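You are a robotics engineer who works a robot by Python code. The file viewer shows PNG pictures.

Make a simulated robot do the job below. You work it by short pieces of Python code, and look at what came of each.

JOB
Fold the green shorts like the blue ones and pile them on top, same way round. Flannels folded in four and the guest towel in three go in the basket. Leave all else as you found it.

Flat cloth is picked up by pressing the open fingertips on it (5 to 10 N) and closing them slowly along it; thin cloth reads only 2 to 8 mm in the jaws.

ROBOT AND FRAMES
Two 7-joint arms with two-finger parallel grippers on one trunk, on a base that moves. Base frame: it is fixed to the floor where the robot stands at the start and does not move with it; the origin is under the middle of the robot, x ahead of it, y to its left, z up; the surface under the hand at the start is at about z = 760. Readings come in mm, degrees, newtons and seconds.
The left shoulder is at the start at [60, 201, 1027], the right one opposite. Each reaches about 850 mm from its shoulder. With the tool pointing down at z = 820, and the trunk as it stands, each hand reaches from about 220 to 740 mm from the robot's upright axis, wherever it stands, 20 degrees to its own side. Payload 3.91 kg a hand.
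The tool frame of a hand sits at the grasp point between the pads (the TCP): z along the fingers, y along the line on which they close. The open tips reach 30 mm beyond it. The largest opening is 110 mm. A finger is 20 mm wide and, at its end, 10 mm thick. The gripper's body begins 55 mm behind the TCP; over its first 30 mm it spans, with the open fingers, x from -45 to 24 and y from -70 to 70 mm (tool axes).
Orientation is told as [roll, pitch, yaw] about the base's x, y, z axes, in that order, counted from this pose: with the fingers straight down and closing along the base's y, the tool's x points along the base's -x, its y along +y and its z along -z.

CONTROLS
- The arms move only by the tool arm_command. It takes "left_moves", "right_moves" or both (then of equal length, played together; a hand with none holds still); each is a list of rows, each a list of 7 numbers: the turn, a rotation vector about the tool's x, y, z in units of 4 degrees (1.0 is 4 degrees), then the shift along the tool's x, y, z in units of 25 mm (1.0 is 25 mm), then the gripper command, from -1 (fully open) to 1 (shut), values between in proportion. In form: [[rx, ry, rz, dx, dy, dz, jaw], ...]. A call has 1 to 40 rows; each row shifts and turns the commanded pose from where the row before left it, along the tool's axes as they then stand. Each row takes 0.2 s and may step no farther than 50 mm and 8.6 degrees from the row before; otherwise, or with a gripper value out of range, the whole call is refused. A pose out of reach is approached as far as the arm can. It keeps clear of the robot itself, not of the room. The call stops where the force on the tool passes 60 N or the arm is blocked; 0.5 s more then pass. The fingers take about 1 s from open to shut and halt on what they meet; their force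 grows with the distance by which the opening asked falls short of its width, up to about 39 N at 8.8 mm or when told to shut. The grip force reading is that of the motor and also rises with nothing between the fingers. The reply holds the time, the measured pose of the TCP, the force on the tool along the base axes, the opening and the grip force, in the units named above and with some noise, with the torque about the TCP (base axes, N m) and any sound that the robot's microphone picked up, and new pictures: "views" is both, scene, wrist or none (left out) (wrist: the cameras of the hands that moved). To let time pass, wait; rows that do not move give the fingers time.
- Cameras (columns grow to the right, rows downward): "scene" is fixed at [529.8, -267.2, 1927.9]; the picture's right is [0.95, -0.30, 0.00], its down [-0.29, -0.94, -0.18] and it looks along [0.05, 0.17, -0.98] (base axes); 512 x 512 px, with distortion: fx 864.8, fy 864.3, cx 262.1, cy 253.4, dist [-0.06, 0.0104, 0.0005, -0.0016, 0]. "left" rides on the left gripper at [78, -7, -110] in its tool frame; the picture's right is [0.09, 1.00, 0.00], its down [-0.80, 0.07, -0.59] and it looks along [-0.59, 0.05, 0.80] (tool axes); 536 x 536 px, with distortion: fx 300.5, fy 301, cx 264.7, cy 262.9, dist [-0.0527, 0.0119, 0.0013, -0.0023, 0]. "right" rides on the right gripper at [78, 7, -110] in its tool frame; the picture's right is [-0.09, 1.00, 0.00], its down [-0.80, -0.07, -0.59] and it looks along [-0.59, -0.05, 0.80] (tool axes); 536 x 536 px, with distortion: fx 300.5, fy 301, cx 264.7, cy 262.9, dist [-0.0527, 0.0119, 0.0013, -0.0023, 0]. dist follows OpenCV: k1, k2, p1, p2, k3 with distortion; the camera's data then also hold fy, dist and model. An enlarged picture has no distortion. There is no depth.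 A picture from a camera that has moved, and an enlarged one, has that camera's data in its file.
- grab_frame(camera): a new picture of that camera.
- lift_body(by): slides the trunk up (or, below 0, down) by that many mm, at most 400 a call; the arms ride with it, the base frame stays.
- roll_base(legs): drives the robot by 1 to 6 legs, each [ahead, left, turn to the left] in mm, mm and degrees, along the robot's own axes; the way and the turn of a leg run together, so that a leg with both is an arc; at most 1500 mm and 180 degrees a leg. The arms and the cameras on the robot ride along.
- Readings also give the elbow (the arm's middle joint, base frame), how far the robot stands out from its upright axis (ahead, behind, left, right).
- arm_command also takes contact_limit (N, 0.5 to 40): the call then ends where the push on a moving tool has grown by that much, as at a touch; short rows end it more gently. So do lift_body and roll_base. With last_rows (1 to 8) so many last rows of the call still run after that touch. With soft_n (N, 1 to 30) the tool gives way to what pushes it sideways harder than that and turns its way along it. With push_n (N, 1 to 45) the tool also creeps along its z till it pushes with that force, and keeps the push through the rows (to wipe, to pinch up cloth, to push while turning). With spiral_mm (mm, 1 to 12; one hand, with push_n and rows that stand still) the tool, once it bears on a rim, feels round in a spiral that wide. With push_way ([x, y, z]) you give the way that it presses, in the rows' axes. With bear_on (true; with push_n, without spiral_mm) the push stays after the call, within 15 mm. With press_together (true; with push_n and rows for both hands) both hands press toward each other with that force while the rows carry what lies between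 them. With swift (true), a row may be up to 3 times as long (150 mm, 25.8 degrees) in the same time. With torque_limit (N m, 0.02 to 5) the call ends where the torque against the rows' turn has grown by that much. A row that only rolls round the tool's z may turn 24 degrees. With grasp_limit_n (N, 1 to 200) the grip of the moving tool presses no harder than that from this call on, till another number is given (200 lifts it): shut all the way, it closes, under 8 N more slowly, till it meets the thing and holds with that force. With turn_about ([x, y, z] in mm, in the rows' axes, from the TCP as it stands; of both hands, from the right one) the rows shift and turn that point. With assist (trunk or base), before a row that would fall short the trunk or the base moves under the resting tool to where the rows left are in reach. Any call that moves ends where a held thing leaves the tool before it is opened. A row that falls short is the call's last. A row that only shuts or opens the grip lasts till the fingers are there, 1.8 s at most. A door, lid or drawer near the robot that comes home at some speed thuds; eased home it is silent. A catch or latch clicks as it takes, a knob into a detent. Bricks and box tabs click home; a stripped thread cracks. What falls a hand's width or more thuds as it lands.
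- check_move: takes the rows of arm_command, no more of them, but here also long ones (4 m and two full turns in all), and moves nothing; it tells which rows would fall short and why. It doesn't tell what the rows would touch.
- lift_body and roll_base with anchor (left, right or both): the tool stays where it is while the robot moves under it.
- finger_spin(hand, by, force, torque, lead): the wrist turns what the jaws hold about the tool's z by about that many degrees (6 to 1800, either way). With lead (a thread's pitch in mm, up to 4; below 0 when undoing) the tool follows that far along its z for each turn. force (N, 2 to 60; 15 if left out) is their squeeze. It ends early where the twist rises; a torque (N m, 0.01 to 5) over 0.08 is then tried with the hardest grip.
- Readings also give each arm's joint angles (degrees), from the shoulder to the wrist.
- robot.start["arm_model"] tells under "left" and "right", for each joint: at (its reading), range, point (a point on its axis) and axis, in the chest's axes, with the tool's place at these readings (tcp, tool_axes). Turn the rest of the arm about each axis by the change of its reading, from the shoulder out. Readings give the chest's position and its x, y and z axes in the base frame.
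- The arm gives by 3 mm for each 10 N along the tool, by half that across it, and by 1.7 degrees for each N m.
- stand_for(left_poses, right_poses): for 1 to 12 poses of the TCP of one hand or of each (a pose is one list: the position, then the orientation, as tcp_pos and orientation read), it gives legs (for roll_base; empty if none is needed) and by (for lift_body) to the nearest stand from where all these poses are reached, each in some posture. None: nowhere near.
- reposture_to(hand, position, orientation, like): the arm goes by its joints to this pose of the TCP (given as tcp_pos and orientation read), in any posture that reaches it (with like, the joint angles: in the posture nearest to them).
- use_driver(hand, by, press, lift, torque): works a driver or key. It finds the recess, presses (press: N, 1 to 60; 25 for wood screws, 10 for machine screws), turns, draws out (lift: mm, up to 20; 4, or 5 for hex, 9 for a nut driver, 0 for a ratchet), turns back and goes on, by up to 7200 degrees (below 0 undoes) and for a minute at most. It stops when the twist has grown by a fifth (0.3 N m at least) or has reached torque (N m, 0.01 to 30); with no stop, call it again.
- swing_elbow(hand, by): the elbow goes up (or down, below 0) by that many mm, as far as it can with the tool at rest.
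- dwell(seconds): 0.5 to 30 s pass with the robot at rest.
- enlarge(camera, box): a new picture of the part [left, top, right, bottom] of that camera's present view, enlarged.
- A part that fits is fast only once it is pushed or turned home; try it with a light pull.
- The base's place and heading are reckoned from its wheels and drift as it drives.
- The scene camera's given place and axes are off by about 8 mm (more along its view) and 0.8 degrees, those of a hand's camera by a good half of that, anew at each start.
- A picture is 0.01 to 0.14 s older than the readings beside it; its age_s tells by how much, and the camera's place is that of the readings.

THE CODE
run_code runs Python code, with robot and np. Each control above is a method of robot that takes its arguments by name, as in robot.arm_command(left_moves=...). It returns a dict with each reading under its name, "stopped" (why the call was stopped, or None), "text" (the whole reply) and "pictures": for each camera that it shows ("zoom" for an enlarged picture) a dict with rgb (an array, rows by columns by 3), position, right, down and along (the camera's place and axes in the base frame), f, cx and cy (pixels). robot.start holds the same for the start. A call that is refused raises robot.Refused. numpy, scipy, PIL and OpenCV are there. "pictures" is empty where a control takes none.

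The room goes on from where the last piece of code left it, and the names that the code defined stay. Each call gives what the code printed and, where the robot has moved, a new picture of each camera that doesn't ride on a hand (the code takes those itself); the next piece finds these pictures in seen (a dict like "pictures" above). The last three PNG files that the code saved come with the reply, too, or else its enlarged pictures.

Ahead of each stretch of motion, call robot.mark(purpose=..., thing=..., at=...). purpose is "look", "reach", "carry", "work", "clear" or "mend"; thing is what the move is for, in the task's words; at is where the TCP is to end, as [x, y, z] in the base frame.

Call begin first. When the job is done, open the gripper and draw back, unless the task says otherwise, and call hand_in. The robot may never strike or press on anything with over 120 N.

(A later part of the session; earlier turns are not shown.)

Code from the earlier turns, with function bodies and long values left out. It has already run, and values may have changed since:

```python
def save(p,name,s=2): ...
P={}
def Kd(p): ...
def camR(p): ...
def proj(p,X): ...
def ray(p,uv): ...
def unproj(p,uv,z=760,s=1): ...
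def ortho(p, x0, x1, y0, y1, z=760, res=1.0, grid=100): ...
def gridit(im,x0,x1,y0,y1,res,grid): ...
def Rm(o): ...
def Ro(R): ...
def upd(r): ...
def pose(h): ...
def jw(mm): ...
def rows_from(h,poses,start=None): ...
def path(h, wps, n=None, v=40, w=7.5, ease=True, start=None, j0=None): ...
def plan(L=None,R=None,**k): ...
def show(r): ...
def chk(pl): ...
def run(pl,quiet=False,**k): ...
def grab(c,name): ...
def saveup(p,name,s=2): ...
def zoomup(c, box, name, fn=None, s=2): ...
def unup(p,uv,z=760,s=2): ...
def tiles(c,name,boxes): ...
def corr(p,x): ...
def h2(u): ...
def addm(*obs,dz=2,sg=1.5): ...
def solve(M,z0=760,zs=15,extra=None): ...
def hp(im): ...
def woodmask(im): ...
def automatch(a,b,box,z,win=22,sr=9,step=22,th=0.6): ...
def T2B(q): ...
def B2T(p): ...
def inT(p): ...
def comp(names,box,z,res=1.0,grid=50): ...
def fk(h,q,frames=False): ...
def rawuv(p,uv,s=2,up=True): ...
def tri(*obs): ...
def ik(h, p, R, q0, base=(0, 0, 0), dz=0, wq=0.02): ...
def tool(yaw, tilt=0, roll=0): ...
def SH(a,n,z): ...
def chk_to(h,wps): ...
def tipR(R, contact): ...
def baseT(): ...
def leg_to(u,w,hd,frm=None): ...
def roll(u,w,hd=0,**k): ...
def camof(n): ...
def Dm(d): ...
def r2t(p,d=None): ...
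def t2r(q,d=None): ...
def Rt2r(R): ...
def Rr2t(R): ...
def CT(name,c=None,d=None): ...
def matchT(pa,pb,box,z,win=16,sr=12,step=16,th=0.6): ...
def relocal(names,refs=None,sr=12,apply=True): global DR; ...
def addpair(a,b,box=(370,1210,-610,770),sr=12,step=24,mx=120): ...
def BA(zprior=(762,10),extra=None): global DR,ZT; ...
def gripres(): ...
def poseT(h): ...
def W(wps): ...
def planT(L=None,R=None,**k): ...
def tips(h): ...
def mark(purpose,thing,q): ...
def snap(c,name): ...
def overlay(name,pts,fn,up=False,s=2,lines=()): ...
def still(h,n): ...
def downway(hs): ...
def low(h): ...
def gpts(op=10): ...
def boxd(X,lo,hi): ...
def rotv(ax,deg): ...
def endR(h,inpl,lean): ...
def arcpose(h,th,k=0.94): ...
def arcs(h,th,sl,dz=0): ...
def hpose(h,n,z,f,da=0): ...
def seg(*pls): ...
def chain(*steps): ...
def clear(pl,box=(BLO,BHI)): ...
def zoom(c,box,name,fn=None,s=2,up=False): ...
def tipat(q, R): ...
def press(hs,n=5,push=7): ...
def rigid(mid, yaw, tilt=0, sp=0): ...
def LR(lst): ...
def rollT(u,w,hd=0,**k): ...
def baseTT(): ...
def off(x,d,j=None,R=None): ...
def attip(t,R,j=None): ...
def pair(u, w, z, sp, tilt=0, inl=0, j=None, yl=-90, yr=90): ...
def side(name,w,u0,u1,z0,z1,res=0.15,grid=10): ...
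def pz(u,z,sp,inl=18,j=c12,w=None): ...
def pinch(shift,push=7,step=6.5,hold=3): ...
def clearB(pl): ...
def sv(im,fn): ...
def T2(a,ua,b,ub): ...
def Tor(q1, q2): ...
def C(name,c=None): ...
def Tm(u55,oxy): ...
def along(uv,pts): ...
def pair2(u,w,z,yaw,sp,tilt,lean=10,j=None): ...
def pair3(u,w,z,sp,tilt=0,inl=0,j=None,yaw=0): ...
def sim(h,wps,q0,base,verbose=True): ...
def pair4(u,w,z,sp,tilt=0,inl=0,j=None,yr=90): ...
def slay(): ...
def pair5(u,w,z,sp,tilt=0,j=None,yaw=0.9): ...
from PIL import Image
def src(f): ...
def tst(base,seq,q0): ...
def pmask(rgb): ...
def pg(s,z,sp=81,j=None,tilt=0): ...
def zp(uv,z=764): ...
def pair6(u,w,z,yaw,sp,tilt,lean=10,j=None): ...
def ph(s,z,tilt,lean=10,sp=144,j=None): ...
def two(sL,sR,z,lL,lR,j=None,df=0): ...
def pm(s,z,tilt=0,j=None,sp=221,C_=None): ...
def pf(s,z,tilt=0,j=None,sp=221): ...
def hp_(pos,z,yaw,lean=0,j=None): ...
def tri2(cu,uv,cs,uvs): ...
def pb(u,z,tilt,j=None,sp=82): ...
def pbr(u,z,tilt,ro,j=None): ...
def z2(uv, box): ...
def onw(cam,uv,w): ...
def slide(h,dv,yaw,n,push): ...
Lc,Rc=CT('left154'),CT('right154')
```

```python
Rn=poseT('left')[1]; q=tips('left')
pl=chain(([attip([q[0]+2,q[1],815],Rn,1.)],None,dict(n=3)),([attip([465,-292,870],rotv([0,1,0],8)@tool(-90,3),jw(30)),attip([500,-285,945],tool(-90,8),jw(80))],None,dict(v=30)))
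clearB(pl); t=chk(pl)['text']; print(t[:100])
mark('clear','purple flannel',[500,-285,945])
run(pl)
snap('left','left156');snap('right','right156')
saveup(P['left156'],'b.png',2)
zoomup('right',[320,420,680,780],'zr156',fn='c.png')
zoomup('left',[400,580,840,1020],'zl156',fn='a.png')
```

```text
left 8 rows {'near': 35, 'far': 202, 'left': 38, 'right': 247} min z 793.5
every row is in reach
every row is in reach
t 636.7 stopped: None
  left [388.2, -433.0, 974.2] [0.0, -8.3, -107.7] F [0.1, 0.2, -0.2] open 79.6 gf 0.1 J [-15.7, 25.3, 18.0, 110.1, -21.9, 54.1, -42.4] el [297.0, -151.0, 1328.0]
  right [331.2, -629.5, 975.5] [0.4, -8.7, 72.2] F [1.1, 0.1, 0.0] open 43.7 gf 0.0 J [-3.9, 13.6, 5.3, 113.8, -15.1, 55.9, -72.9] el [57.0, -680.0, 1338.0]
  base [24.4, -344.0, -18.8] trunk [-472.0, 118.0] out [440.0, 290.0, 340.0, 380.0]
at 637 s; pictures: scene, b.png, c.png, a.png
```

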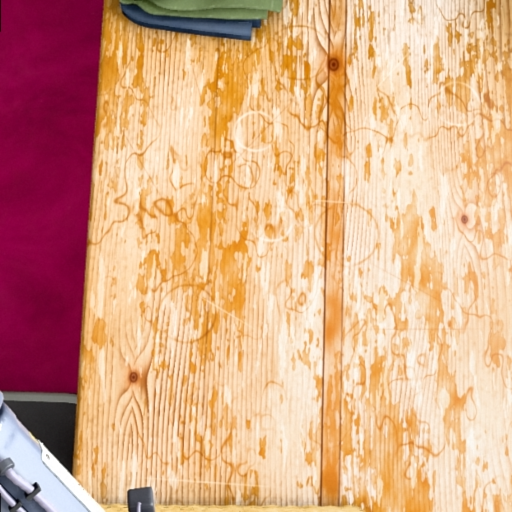

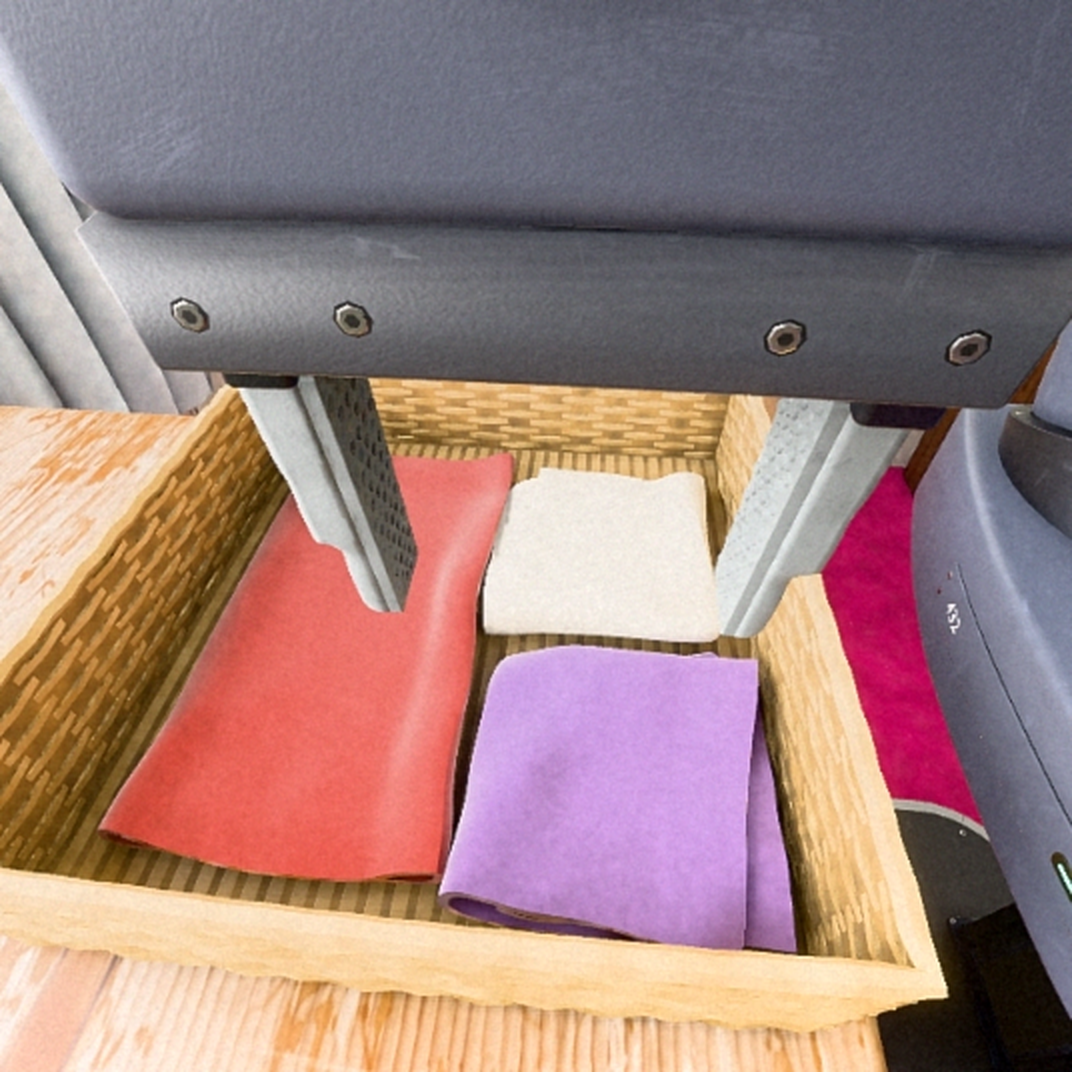

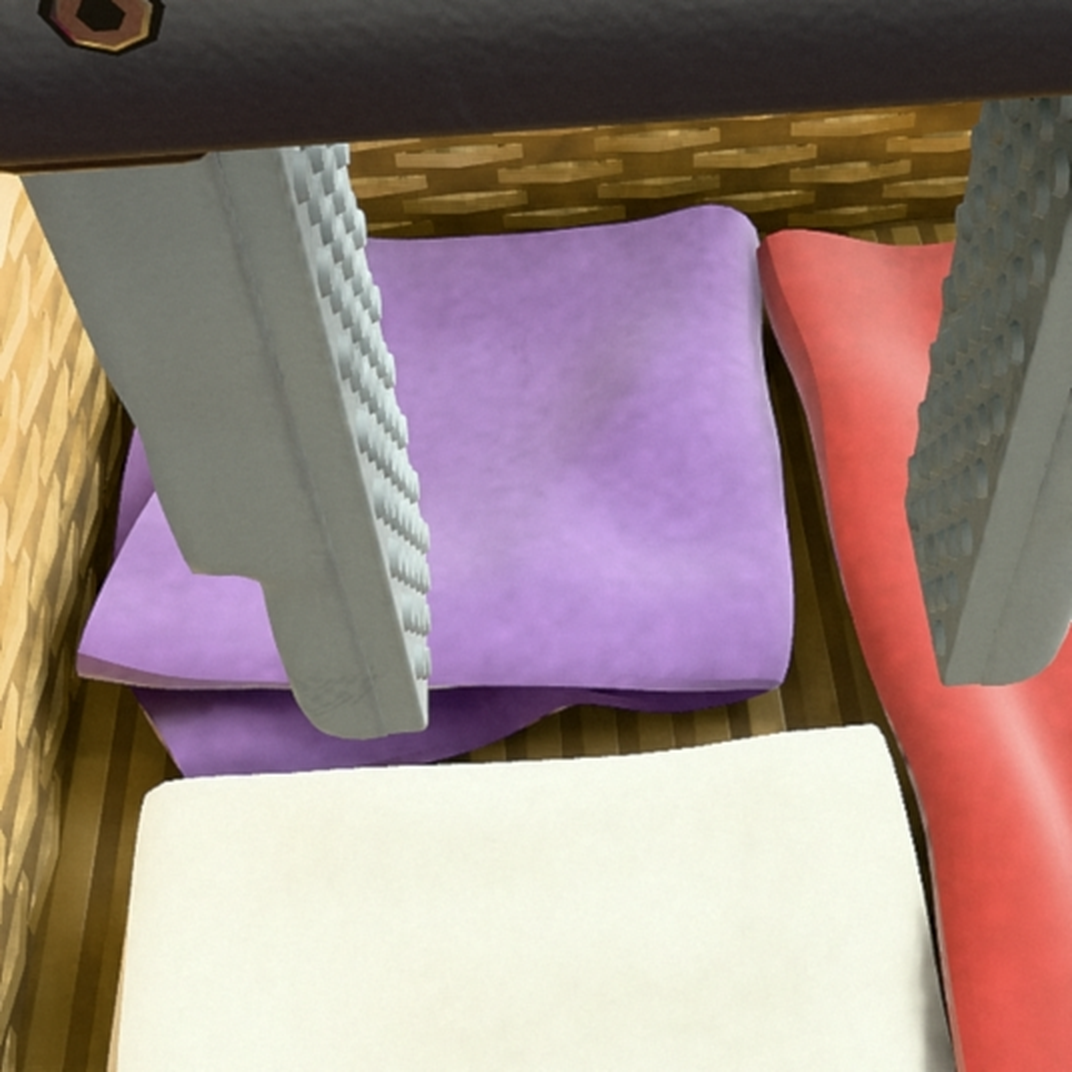

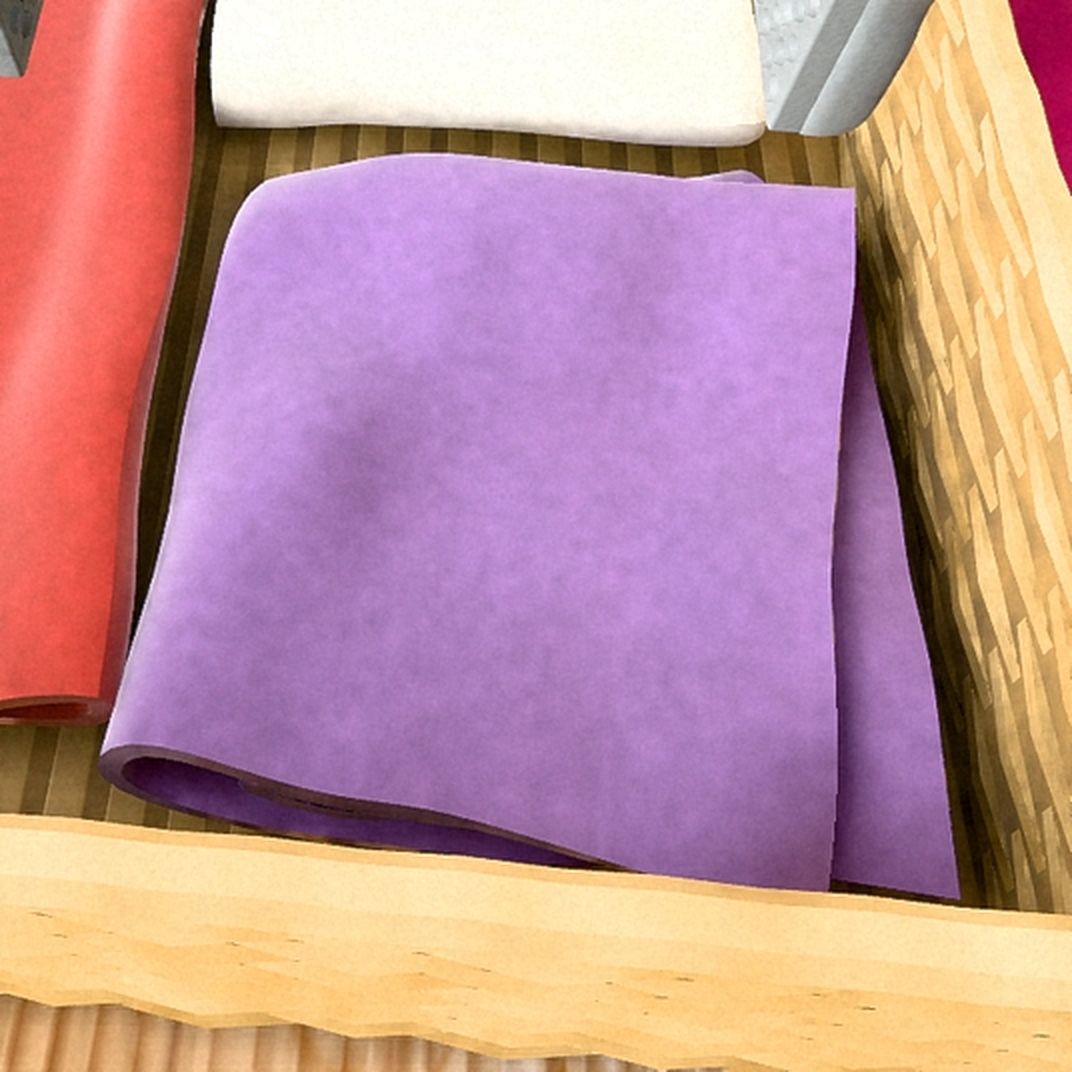

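```python
zoomup('right',[520,800,760,1040],'zr156b',fn='a.png')
zoomup('left',[470,430,740,700],'zl156b',fn='b.png')
Rc=CT('right156'); Lc=CT('left156')
for nm,uv,z in (('top far-right',(657,918),775),('2nd',(625,997),778),('3rd',(640,971),771),('near right',(322,990),780),('near left',(367,684),792),('far left',(617,665),792),('towel near',(660,900),785),('towel near right',(678,985),790)):
    print(nm,unup(Rc,uv,z)[0].round(0))
print('2nd tri',T2(Lc,(541,468),Rc,(625,997)))
print('purple apex',T2(Lc,(441,895),Rc,z2((745,215),[320,420,680,780])),'top-right',T2(Lc,(757,660),Rc,z2((78,665),[320,420,680,780])))
```

```text
top far-right [ 548. -514.  775.]
2nd [ 529. -541.  778.]
3rd [ 537. -532.  771.]
near right [ 406. -529.  780.]
near left [ 413. -392.  792.]
far left [ 550. -393.  792.]
towel near [ 549. -509.  785.]
towel near right [ 549. -541.  790.]
2nd tri (array([ 526.9, -541.5,  781.7]), [1.3, 1.3])
purple apex (array([ 541.5, -245.4,  792.7]), [0.9, 0.9]) top-right (array([ 398.4, -368.4,  799.1]), [2.1, 2.1])
at 637 s; pictures: a.png, b.png
```

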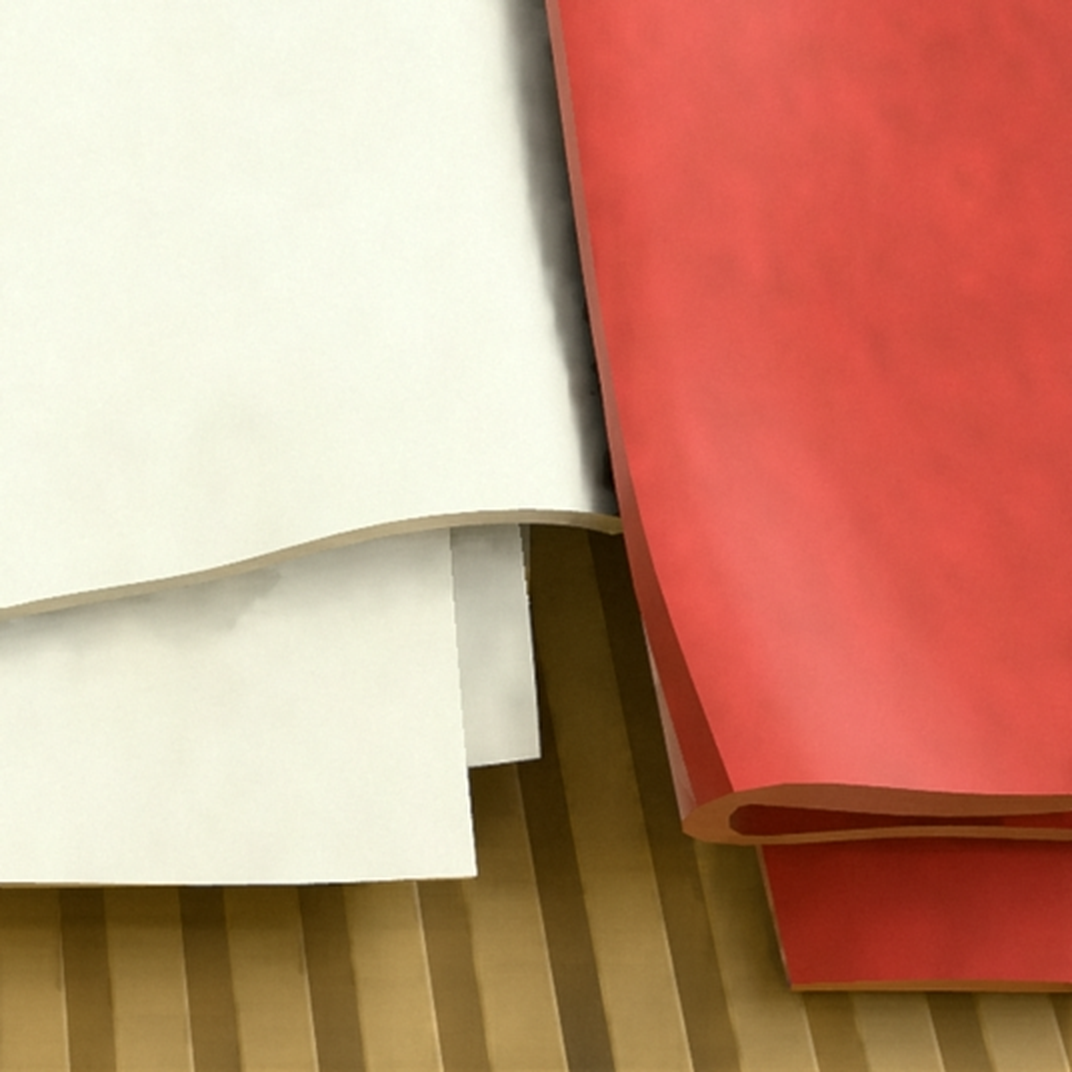

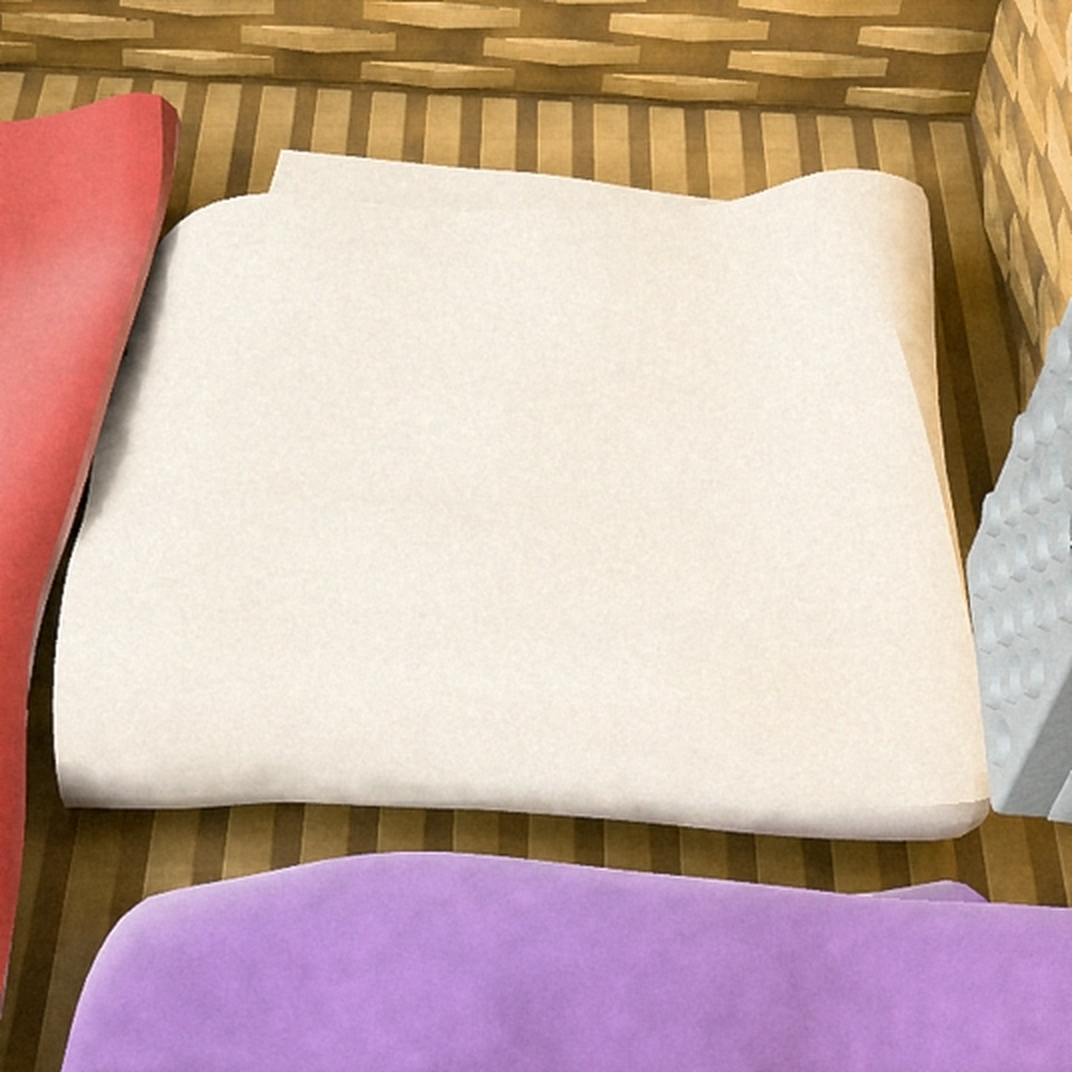

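```python
pl=planT(L=[attip([495,-235,1000],tool(-75,6),jw(100)),attip([480,-150,1030],tool(-55,0),-1.)],R=[attip([500,-490,1000],tool(78,6),jw(85)),attip([480,-500,1030],tool(60,0),-1.)],v=32)
clearB(pl); t=chk(pl)['text']; print(t[:200])
if 'every row' in t and 'short' not in t:
    mark('clear','flannels and guest towel',[480,-150,1030])
    run(pl)
    snap('left','left157');snap('right','right157')
    saveup(P['left157'],'b.png',2); saveup(P['right157'],'c.png',2)
    zoom('scene',[100,0,320,110],'sc157',fn='a.png')
print(list(P.keys())[:40])
```

```text
left 6 rows {'near': 113, 'far': 208, 'left': 108, 'right': 318} min z 959.8
right 6 rows {'near': 126, 'far': 217, 'left': 265, 'right': 141} min z 962.2
hands apart 136
every row is in reach
every row is in reach
t 638.3 stopped: None
  left [408.8, -302.9, 1059.7] [-0.1, 0.0, -72.8] F [-0.2, -0.1, -0.1] open 108.6 gf 0.1 J [-12.1, 5.4, 10.6, 109.4, -20.2, 74.2, -24.5] el [208.0, -78.0, 1346.0]
  right [301.7, -636.5, 1059.6] [-0.1, -0.1, 42.2] F [0.7, -0.1, -0.1] open 109.7 gf 0.0 J [-11.3, 3.8, 6.2, 109.2, -20.3, 74.1, -36.5] el [1.0, -666.0, 1346.0]
  base [24.4, -344.0, -18.8] trunk [-472.0, 118.0] out [420.0, 290.0, 380.0, 380.0]
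['scene0', 'left0', 'right0', 'zl0', 'zs0', 'zs1', 'left1', 'right1', 'z_blue', 'z_fl', 'z_red', 'scene1', 's1_0', 's1_1', 's1_2', 's1_3', 'l1_0', 'l1_1', 'l1_2', 'l1_3', 'r1_0', 'r1_1', 'r1_2', 'z_floor', 'z_foot', 'left2', 'right2', 'zl_fl2', 'zl_pu2', 'zl_cr2', 'zr_red2', 'zr_w', 'zl_w', 'left3', 'right3', 'left4', 'right4', 'left5', 'right5', 'sc5']
at 638 s; pictures: scene, b.png, c.png, a.png
```

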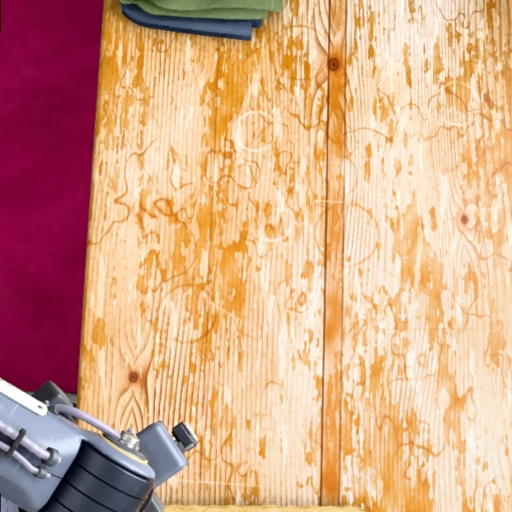

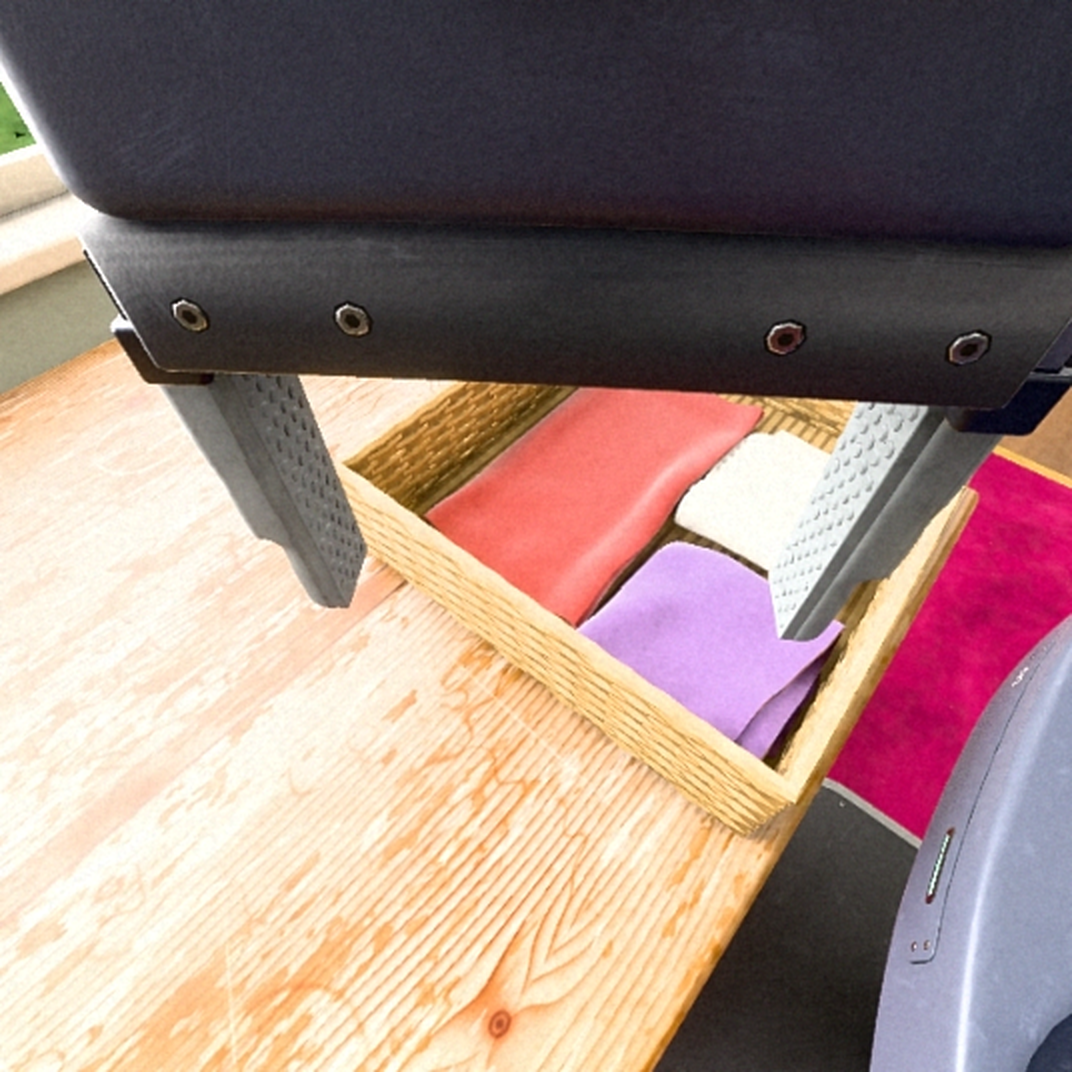

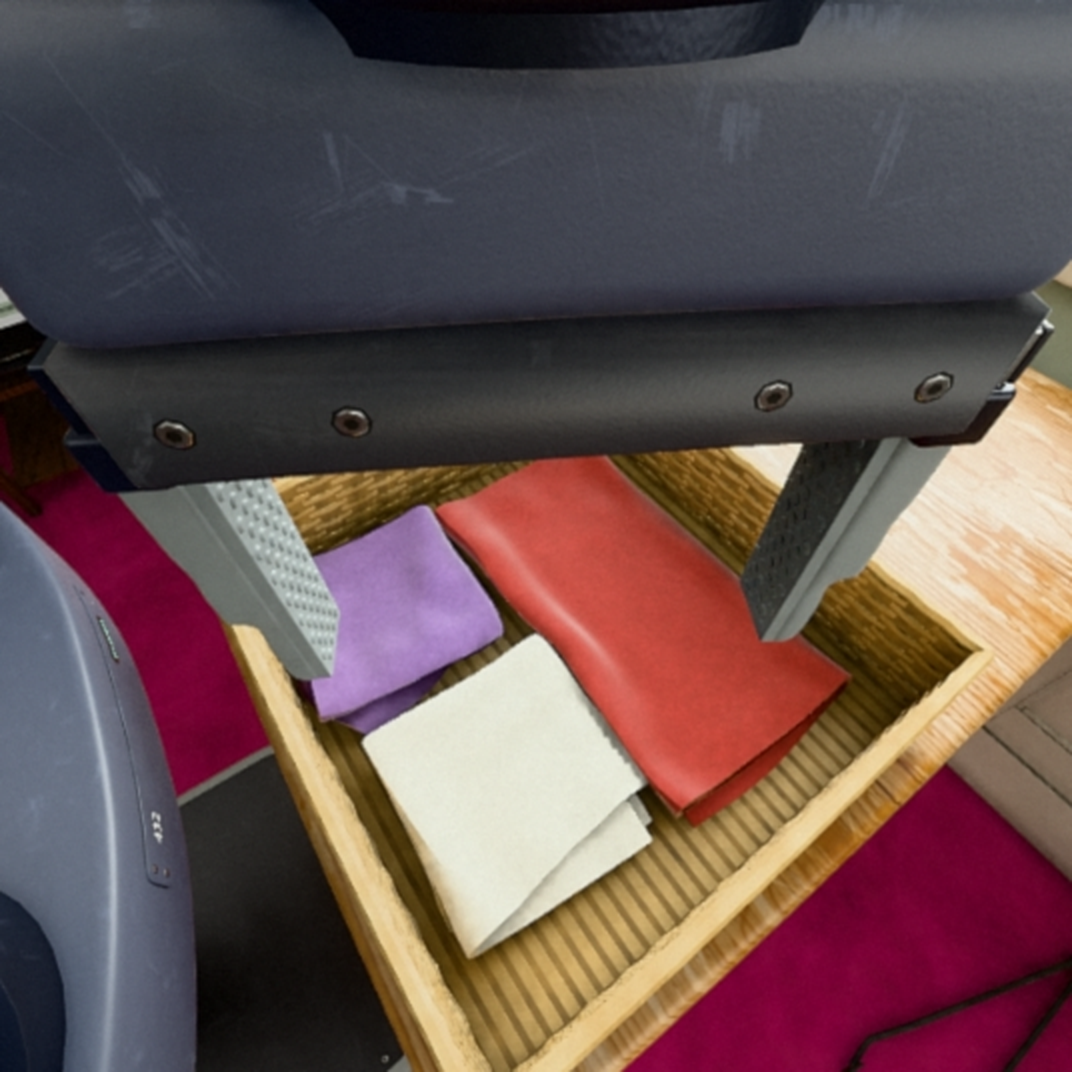

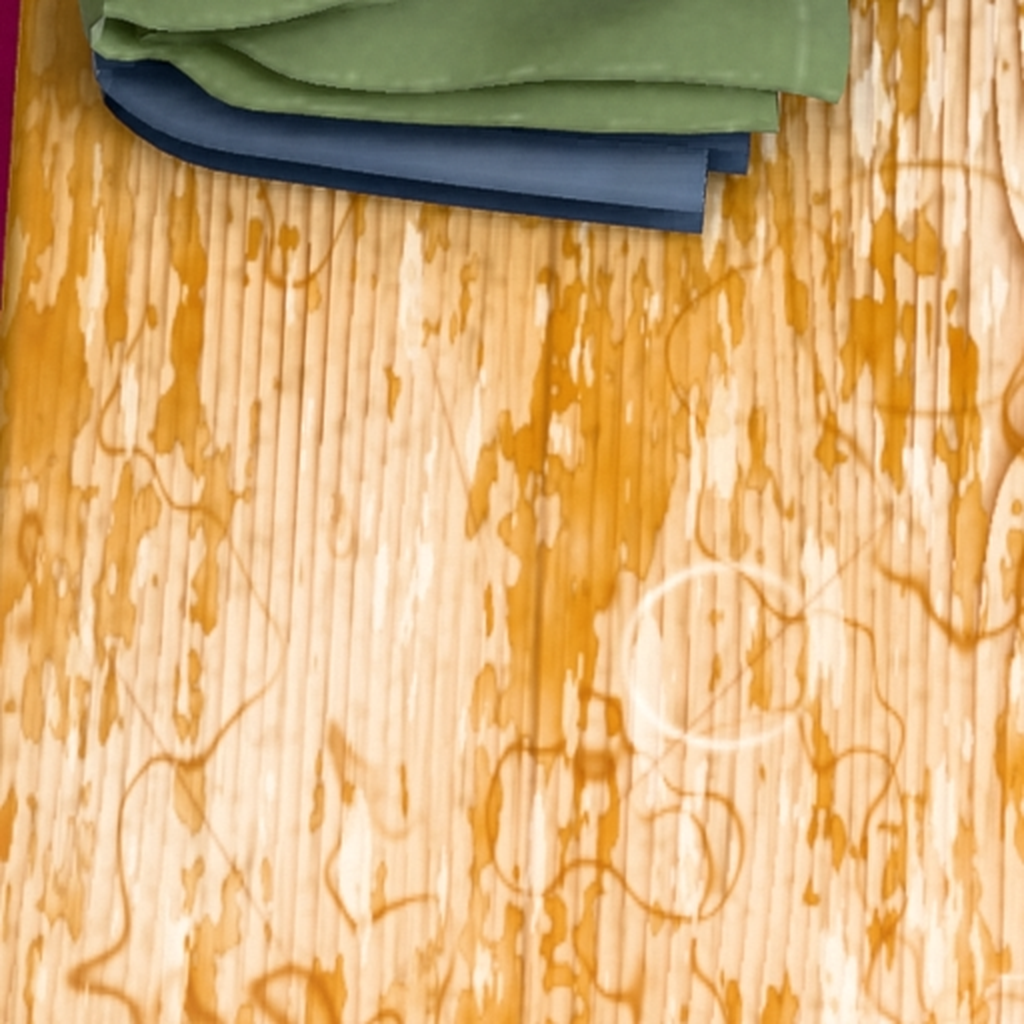

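```python
snap('scene','sc157f')
im=Image.new('RGB',(1024,512)); im.paste(Image.fromarray(P['scene0']['rgb']),(0,0)); im.paste(Image.fromarray(P['sc157f']['rgb']),(512,0)); im.resize((1536,768),Image.LANCZOS).save('a.png')
im=Image.new('RGB',(1072,1072))
for i,n in enumerate(['left0','right0','left1','right1']): im.paste(Image.fromarray(P[n]['rgb'][::-1,::-1]),((i%2)*536,(i//2)*536))
im.save('b.png')
print([k for k in P if k.startswith('left')][:90])
```

```text
['left0', 'left1', 'left2', 'left3', 'left4', 'left5', 'left6', 'left7', 'left8', 'left9', 'left10', 'left11', 'left13', 'left14', 'left15', 'left16', 'left17', 'left18', 'left19', 'left20', 'left21', 'left22', 'left23', 'left24', 'left25', 'left26', 'left27', 'left28', 'left29', 'left30', 'left31', 'left32', 'left33', 'left34', 'left35', 'left36', 'left37', 'left39', 'left40', 'left41', 'left42', 'left43', 'left44', 'left46', 'left47', 'left48', 'left55', 'left56', 'left57', 'left58', 'left60', 'left61', 'left63', 'left64', 'left66', 'left67', 'left68', 'left69', 'left70', 'left71', 'left72', 'left73', 'left74', 'left75', 'left76', 'left77', 'left78', 'left79', 'left81', 'left82', 'left83', 'left86', 'left87', 'left88', 'left89', 'left90', 'left91', 'left92', 'left93', 'left94', 'left95', 'left96', 'left97', 'left98', 'left98a', 'left98b', 'left99', 'left99a', 'left99b', 'left100']
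at 638 s; pictures: a.png, b.png
```

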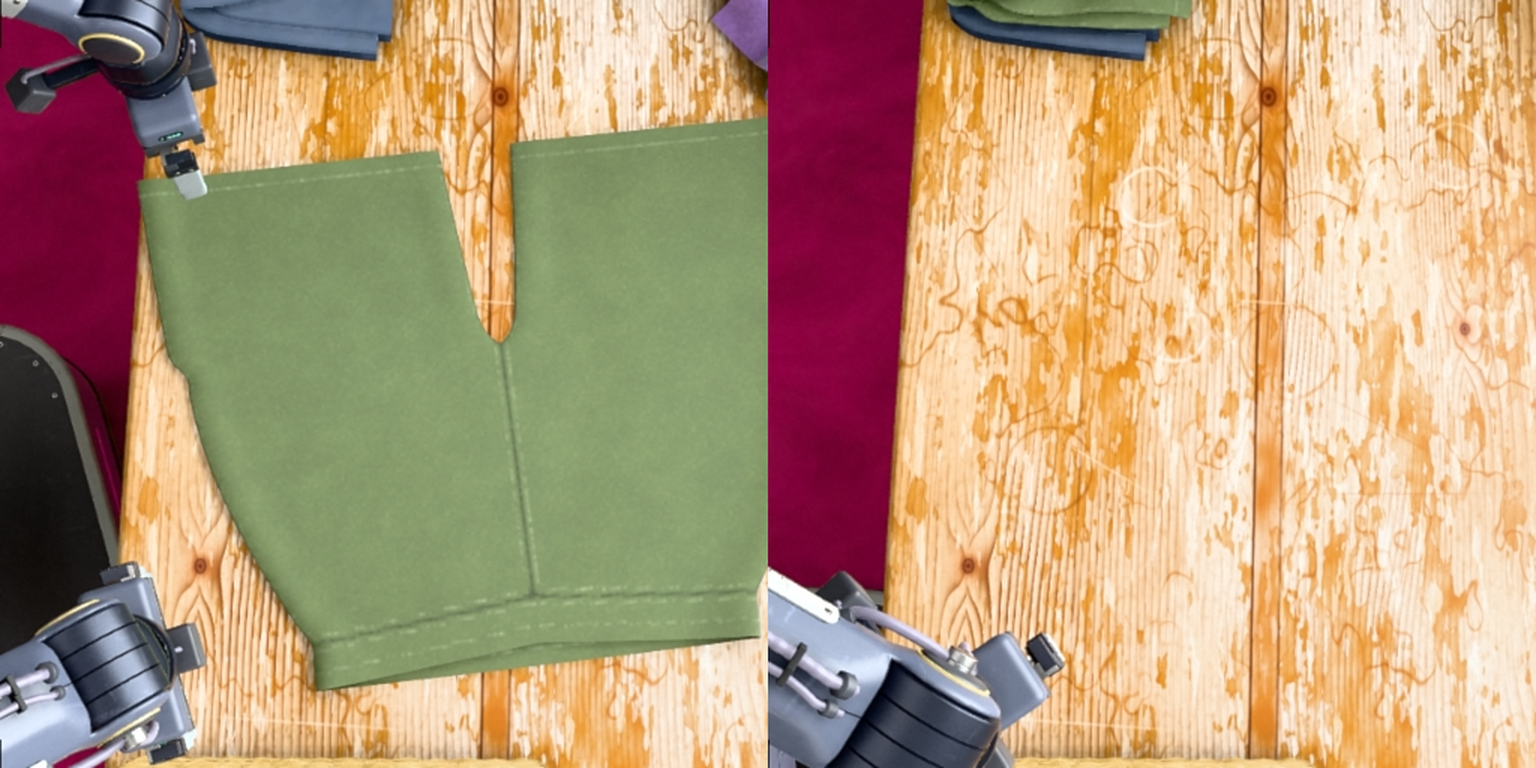

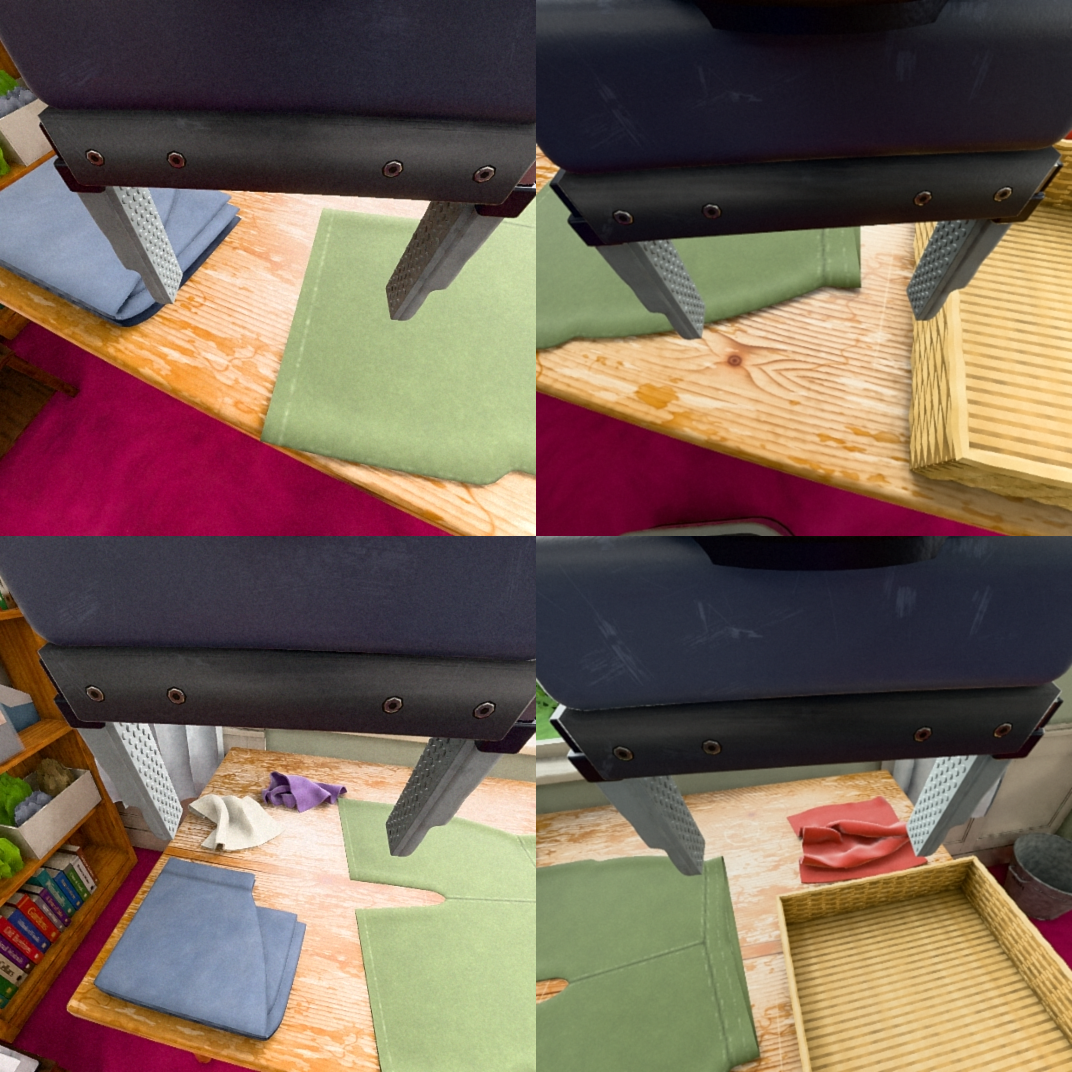

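Request:
hand_in()

```text
Handed in.
```

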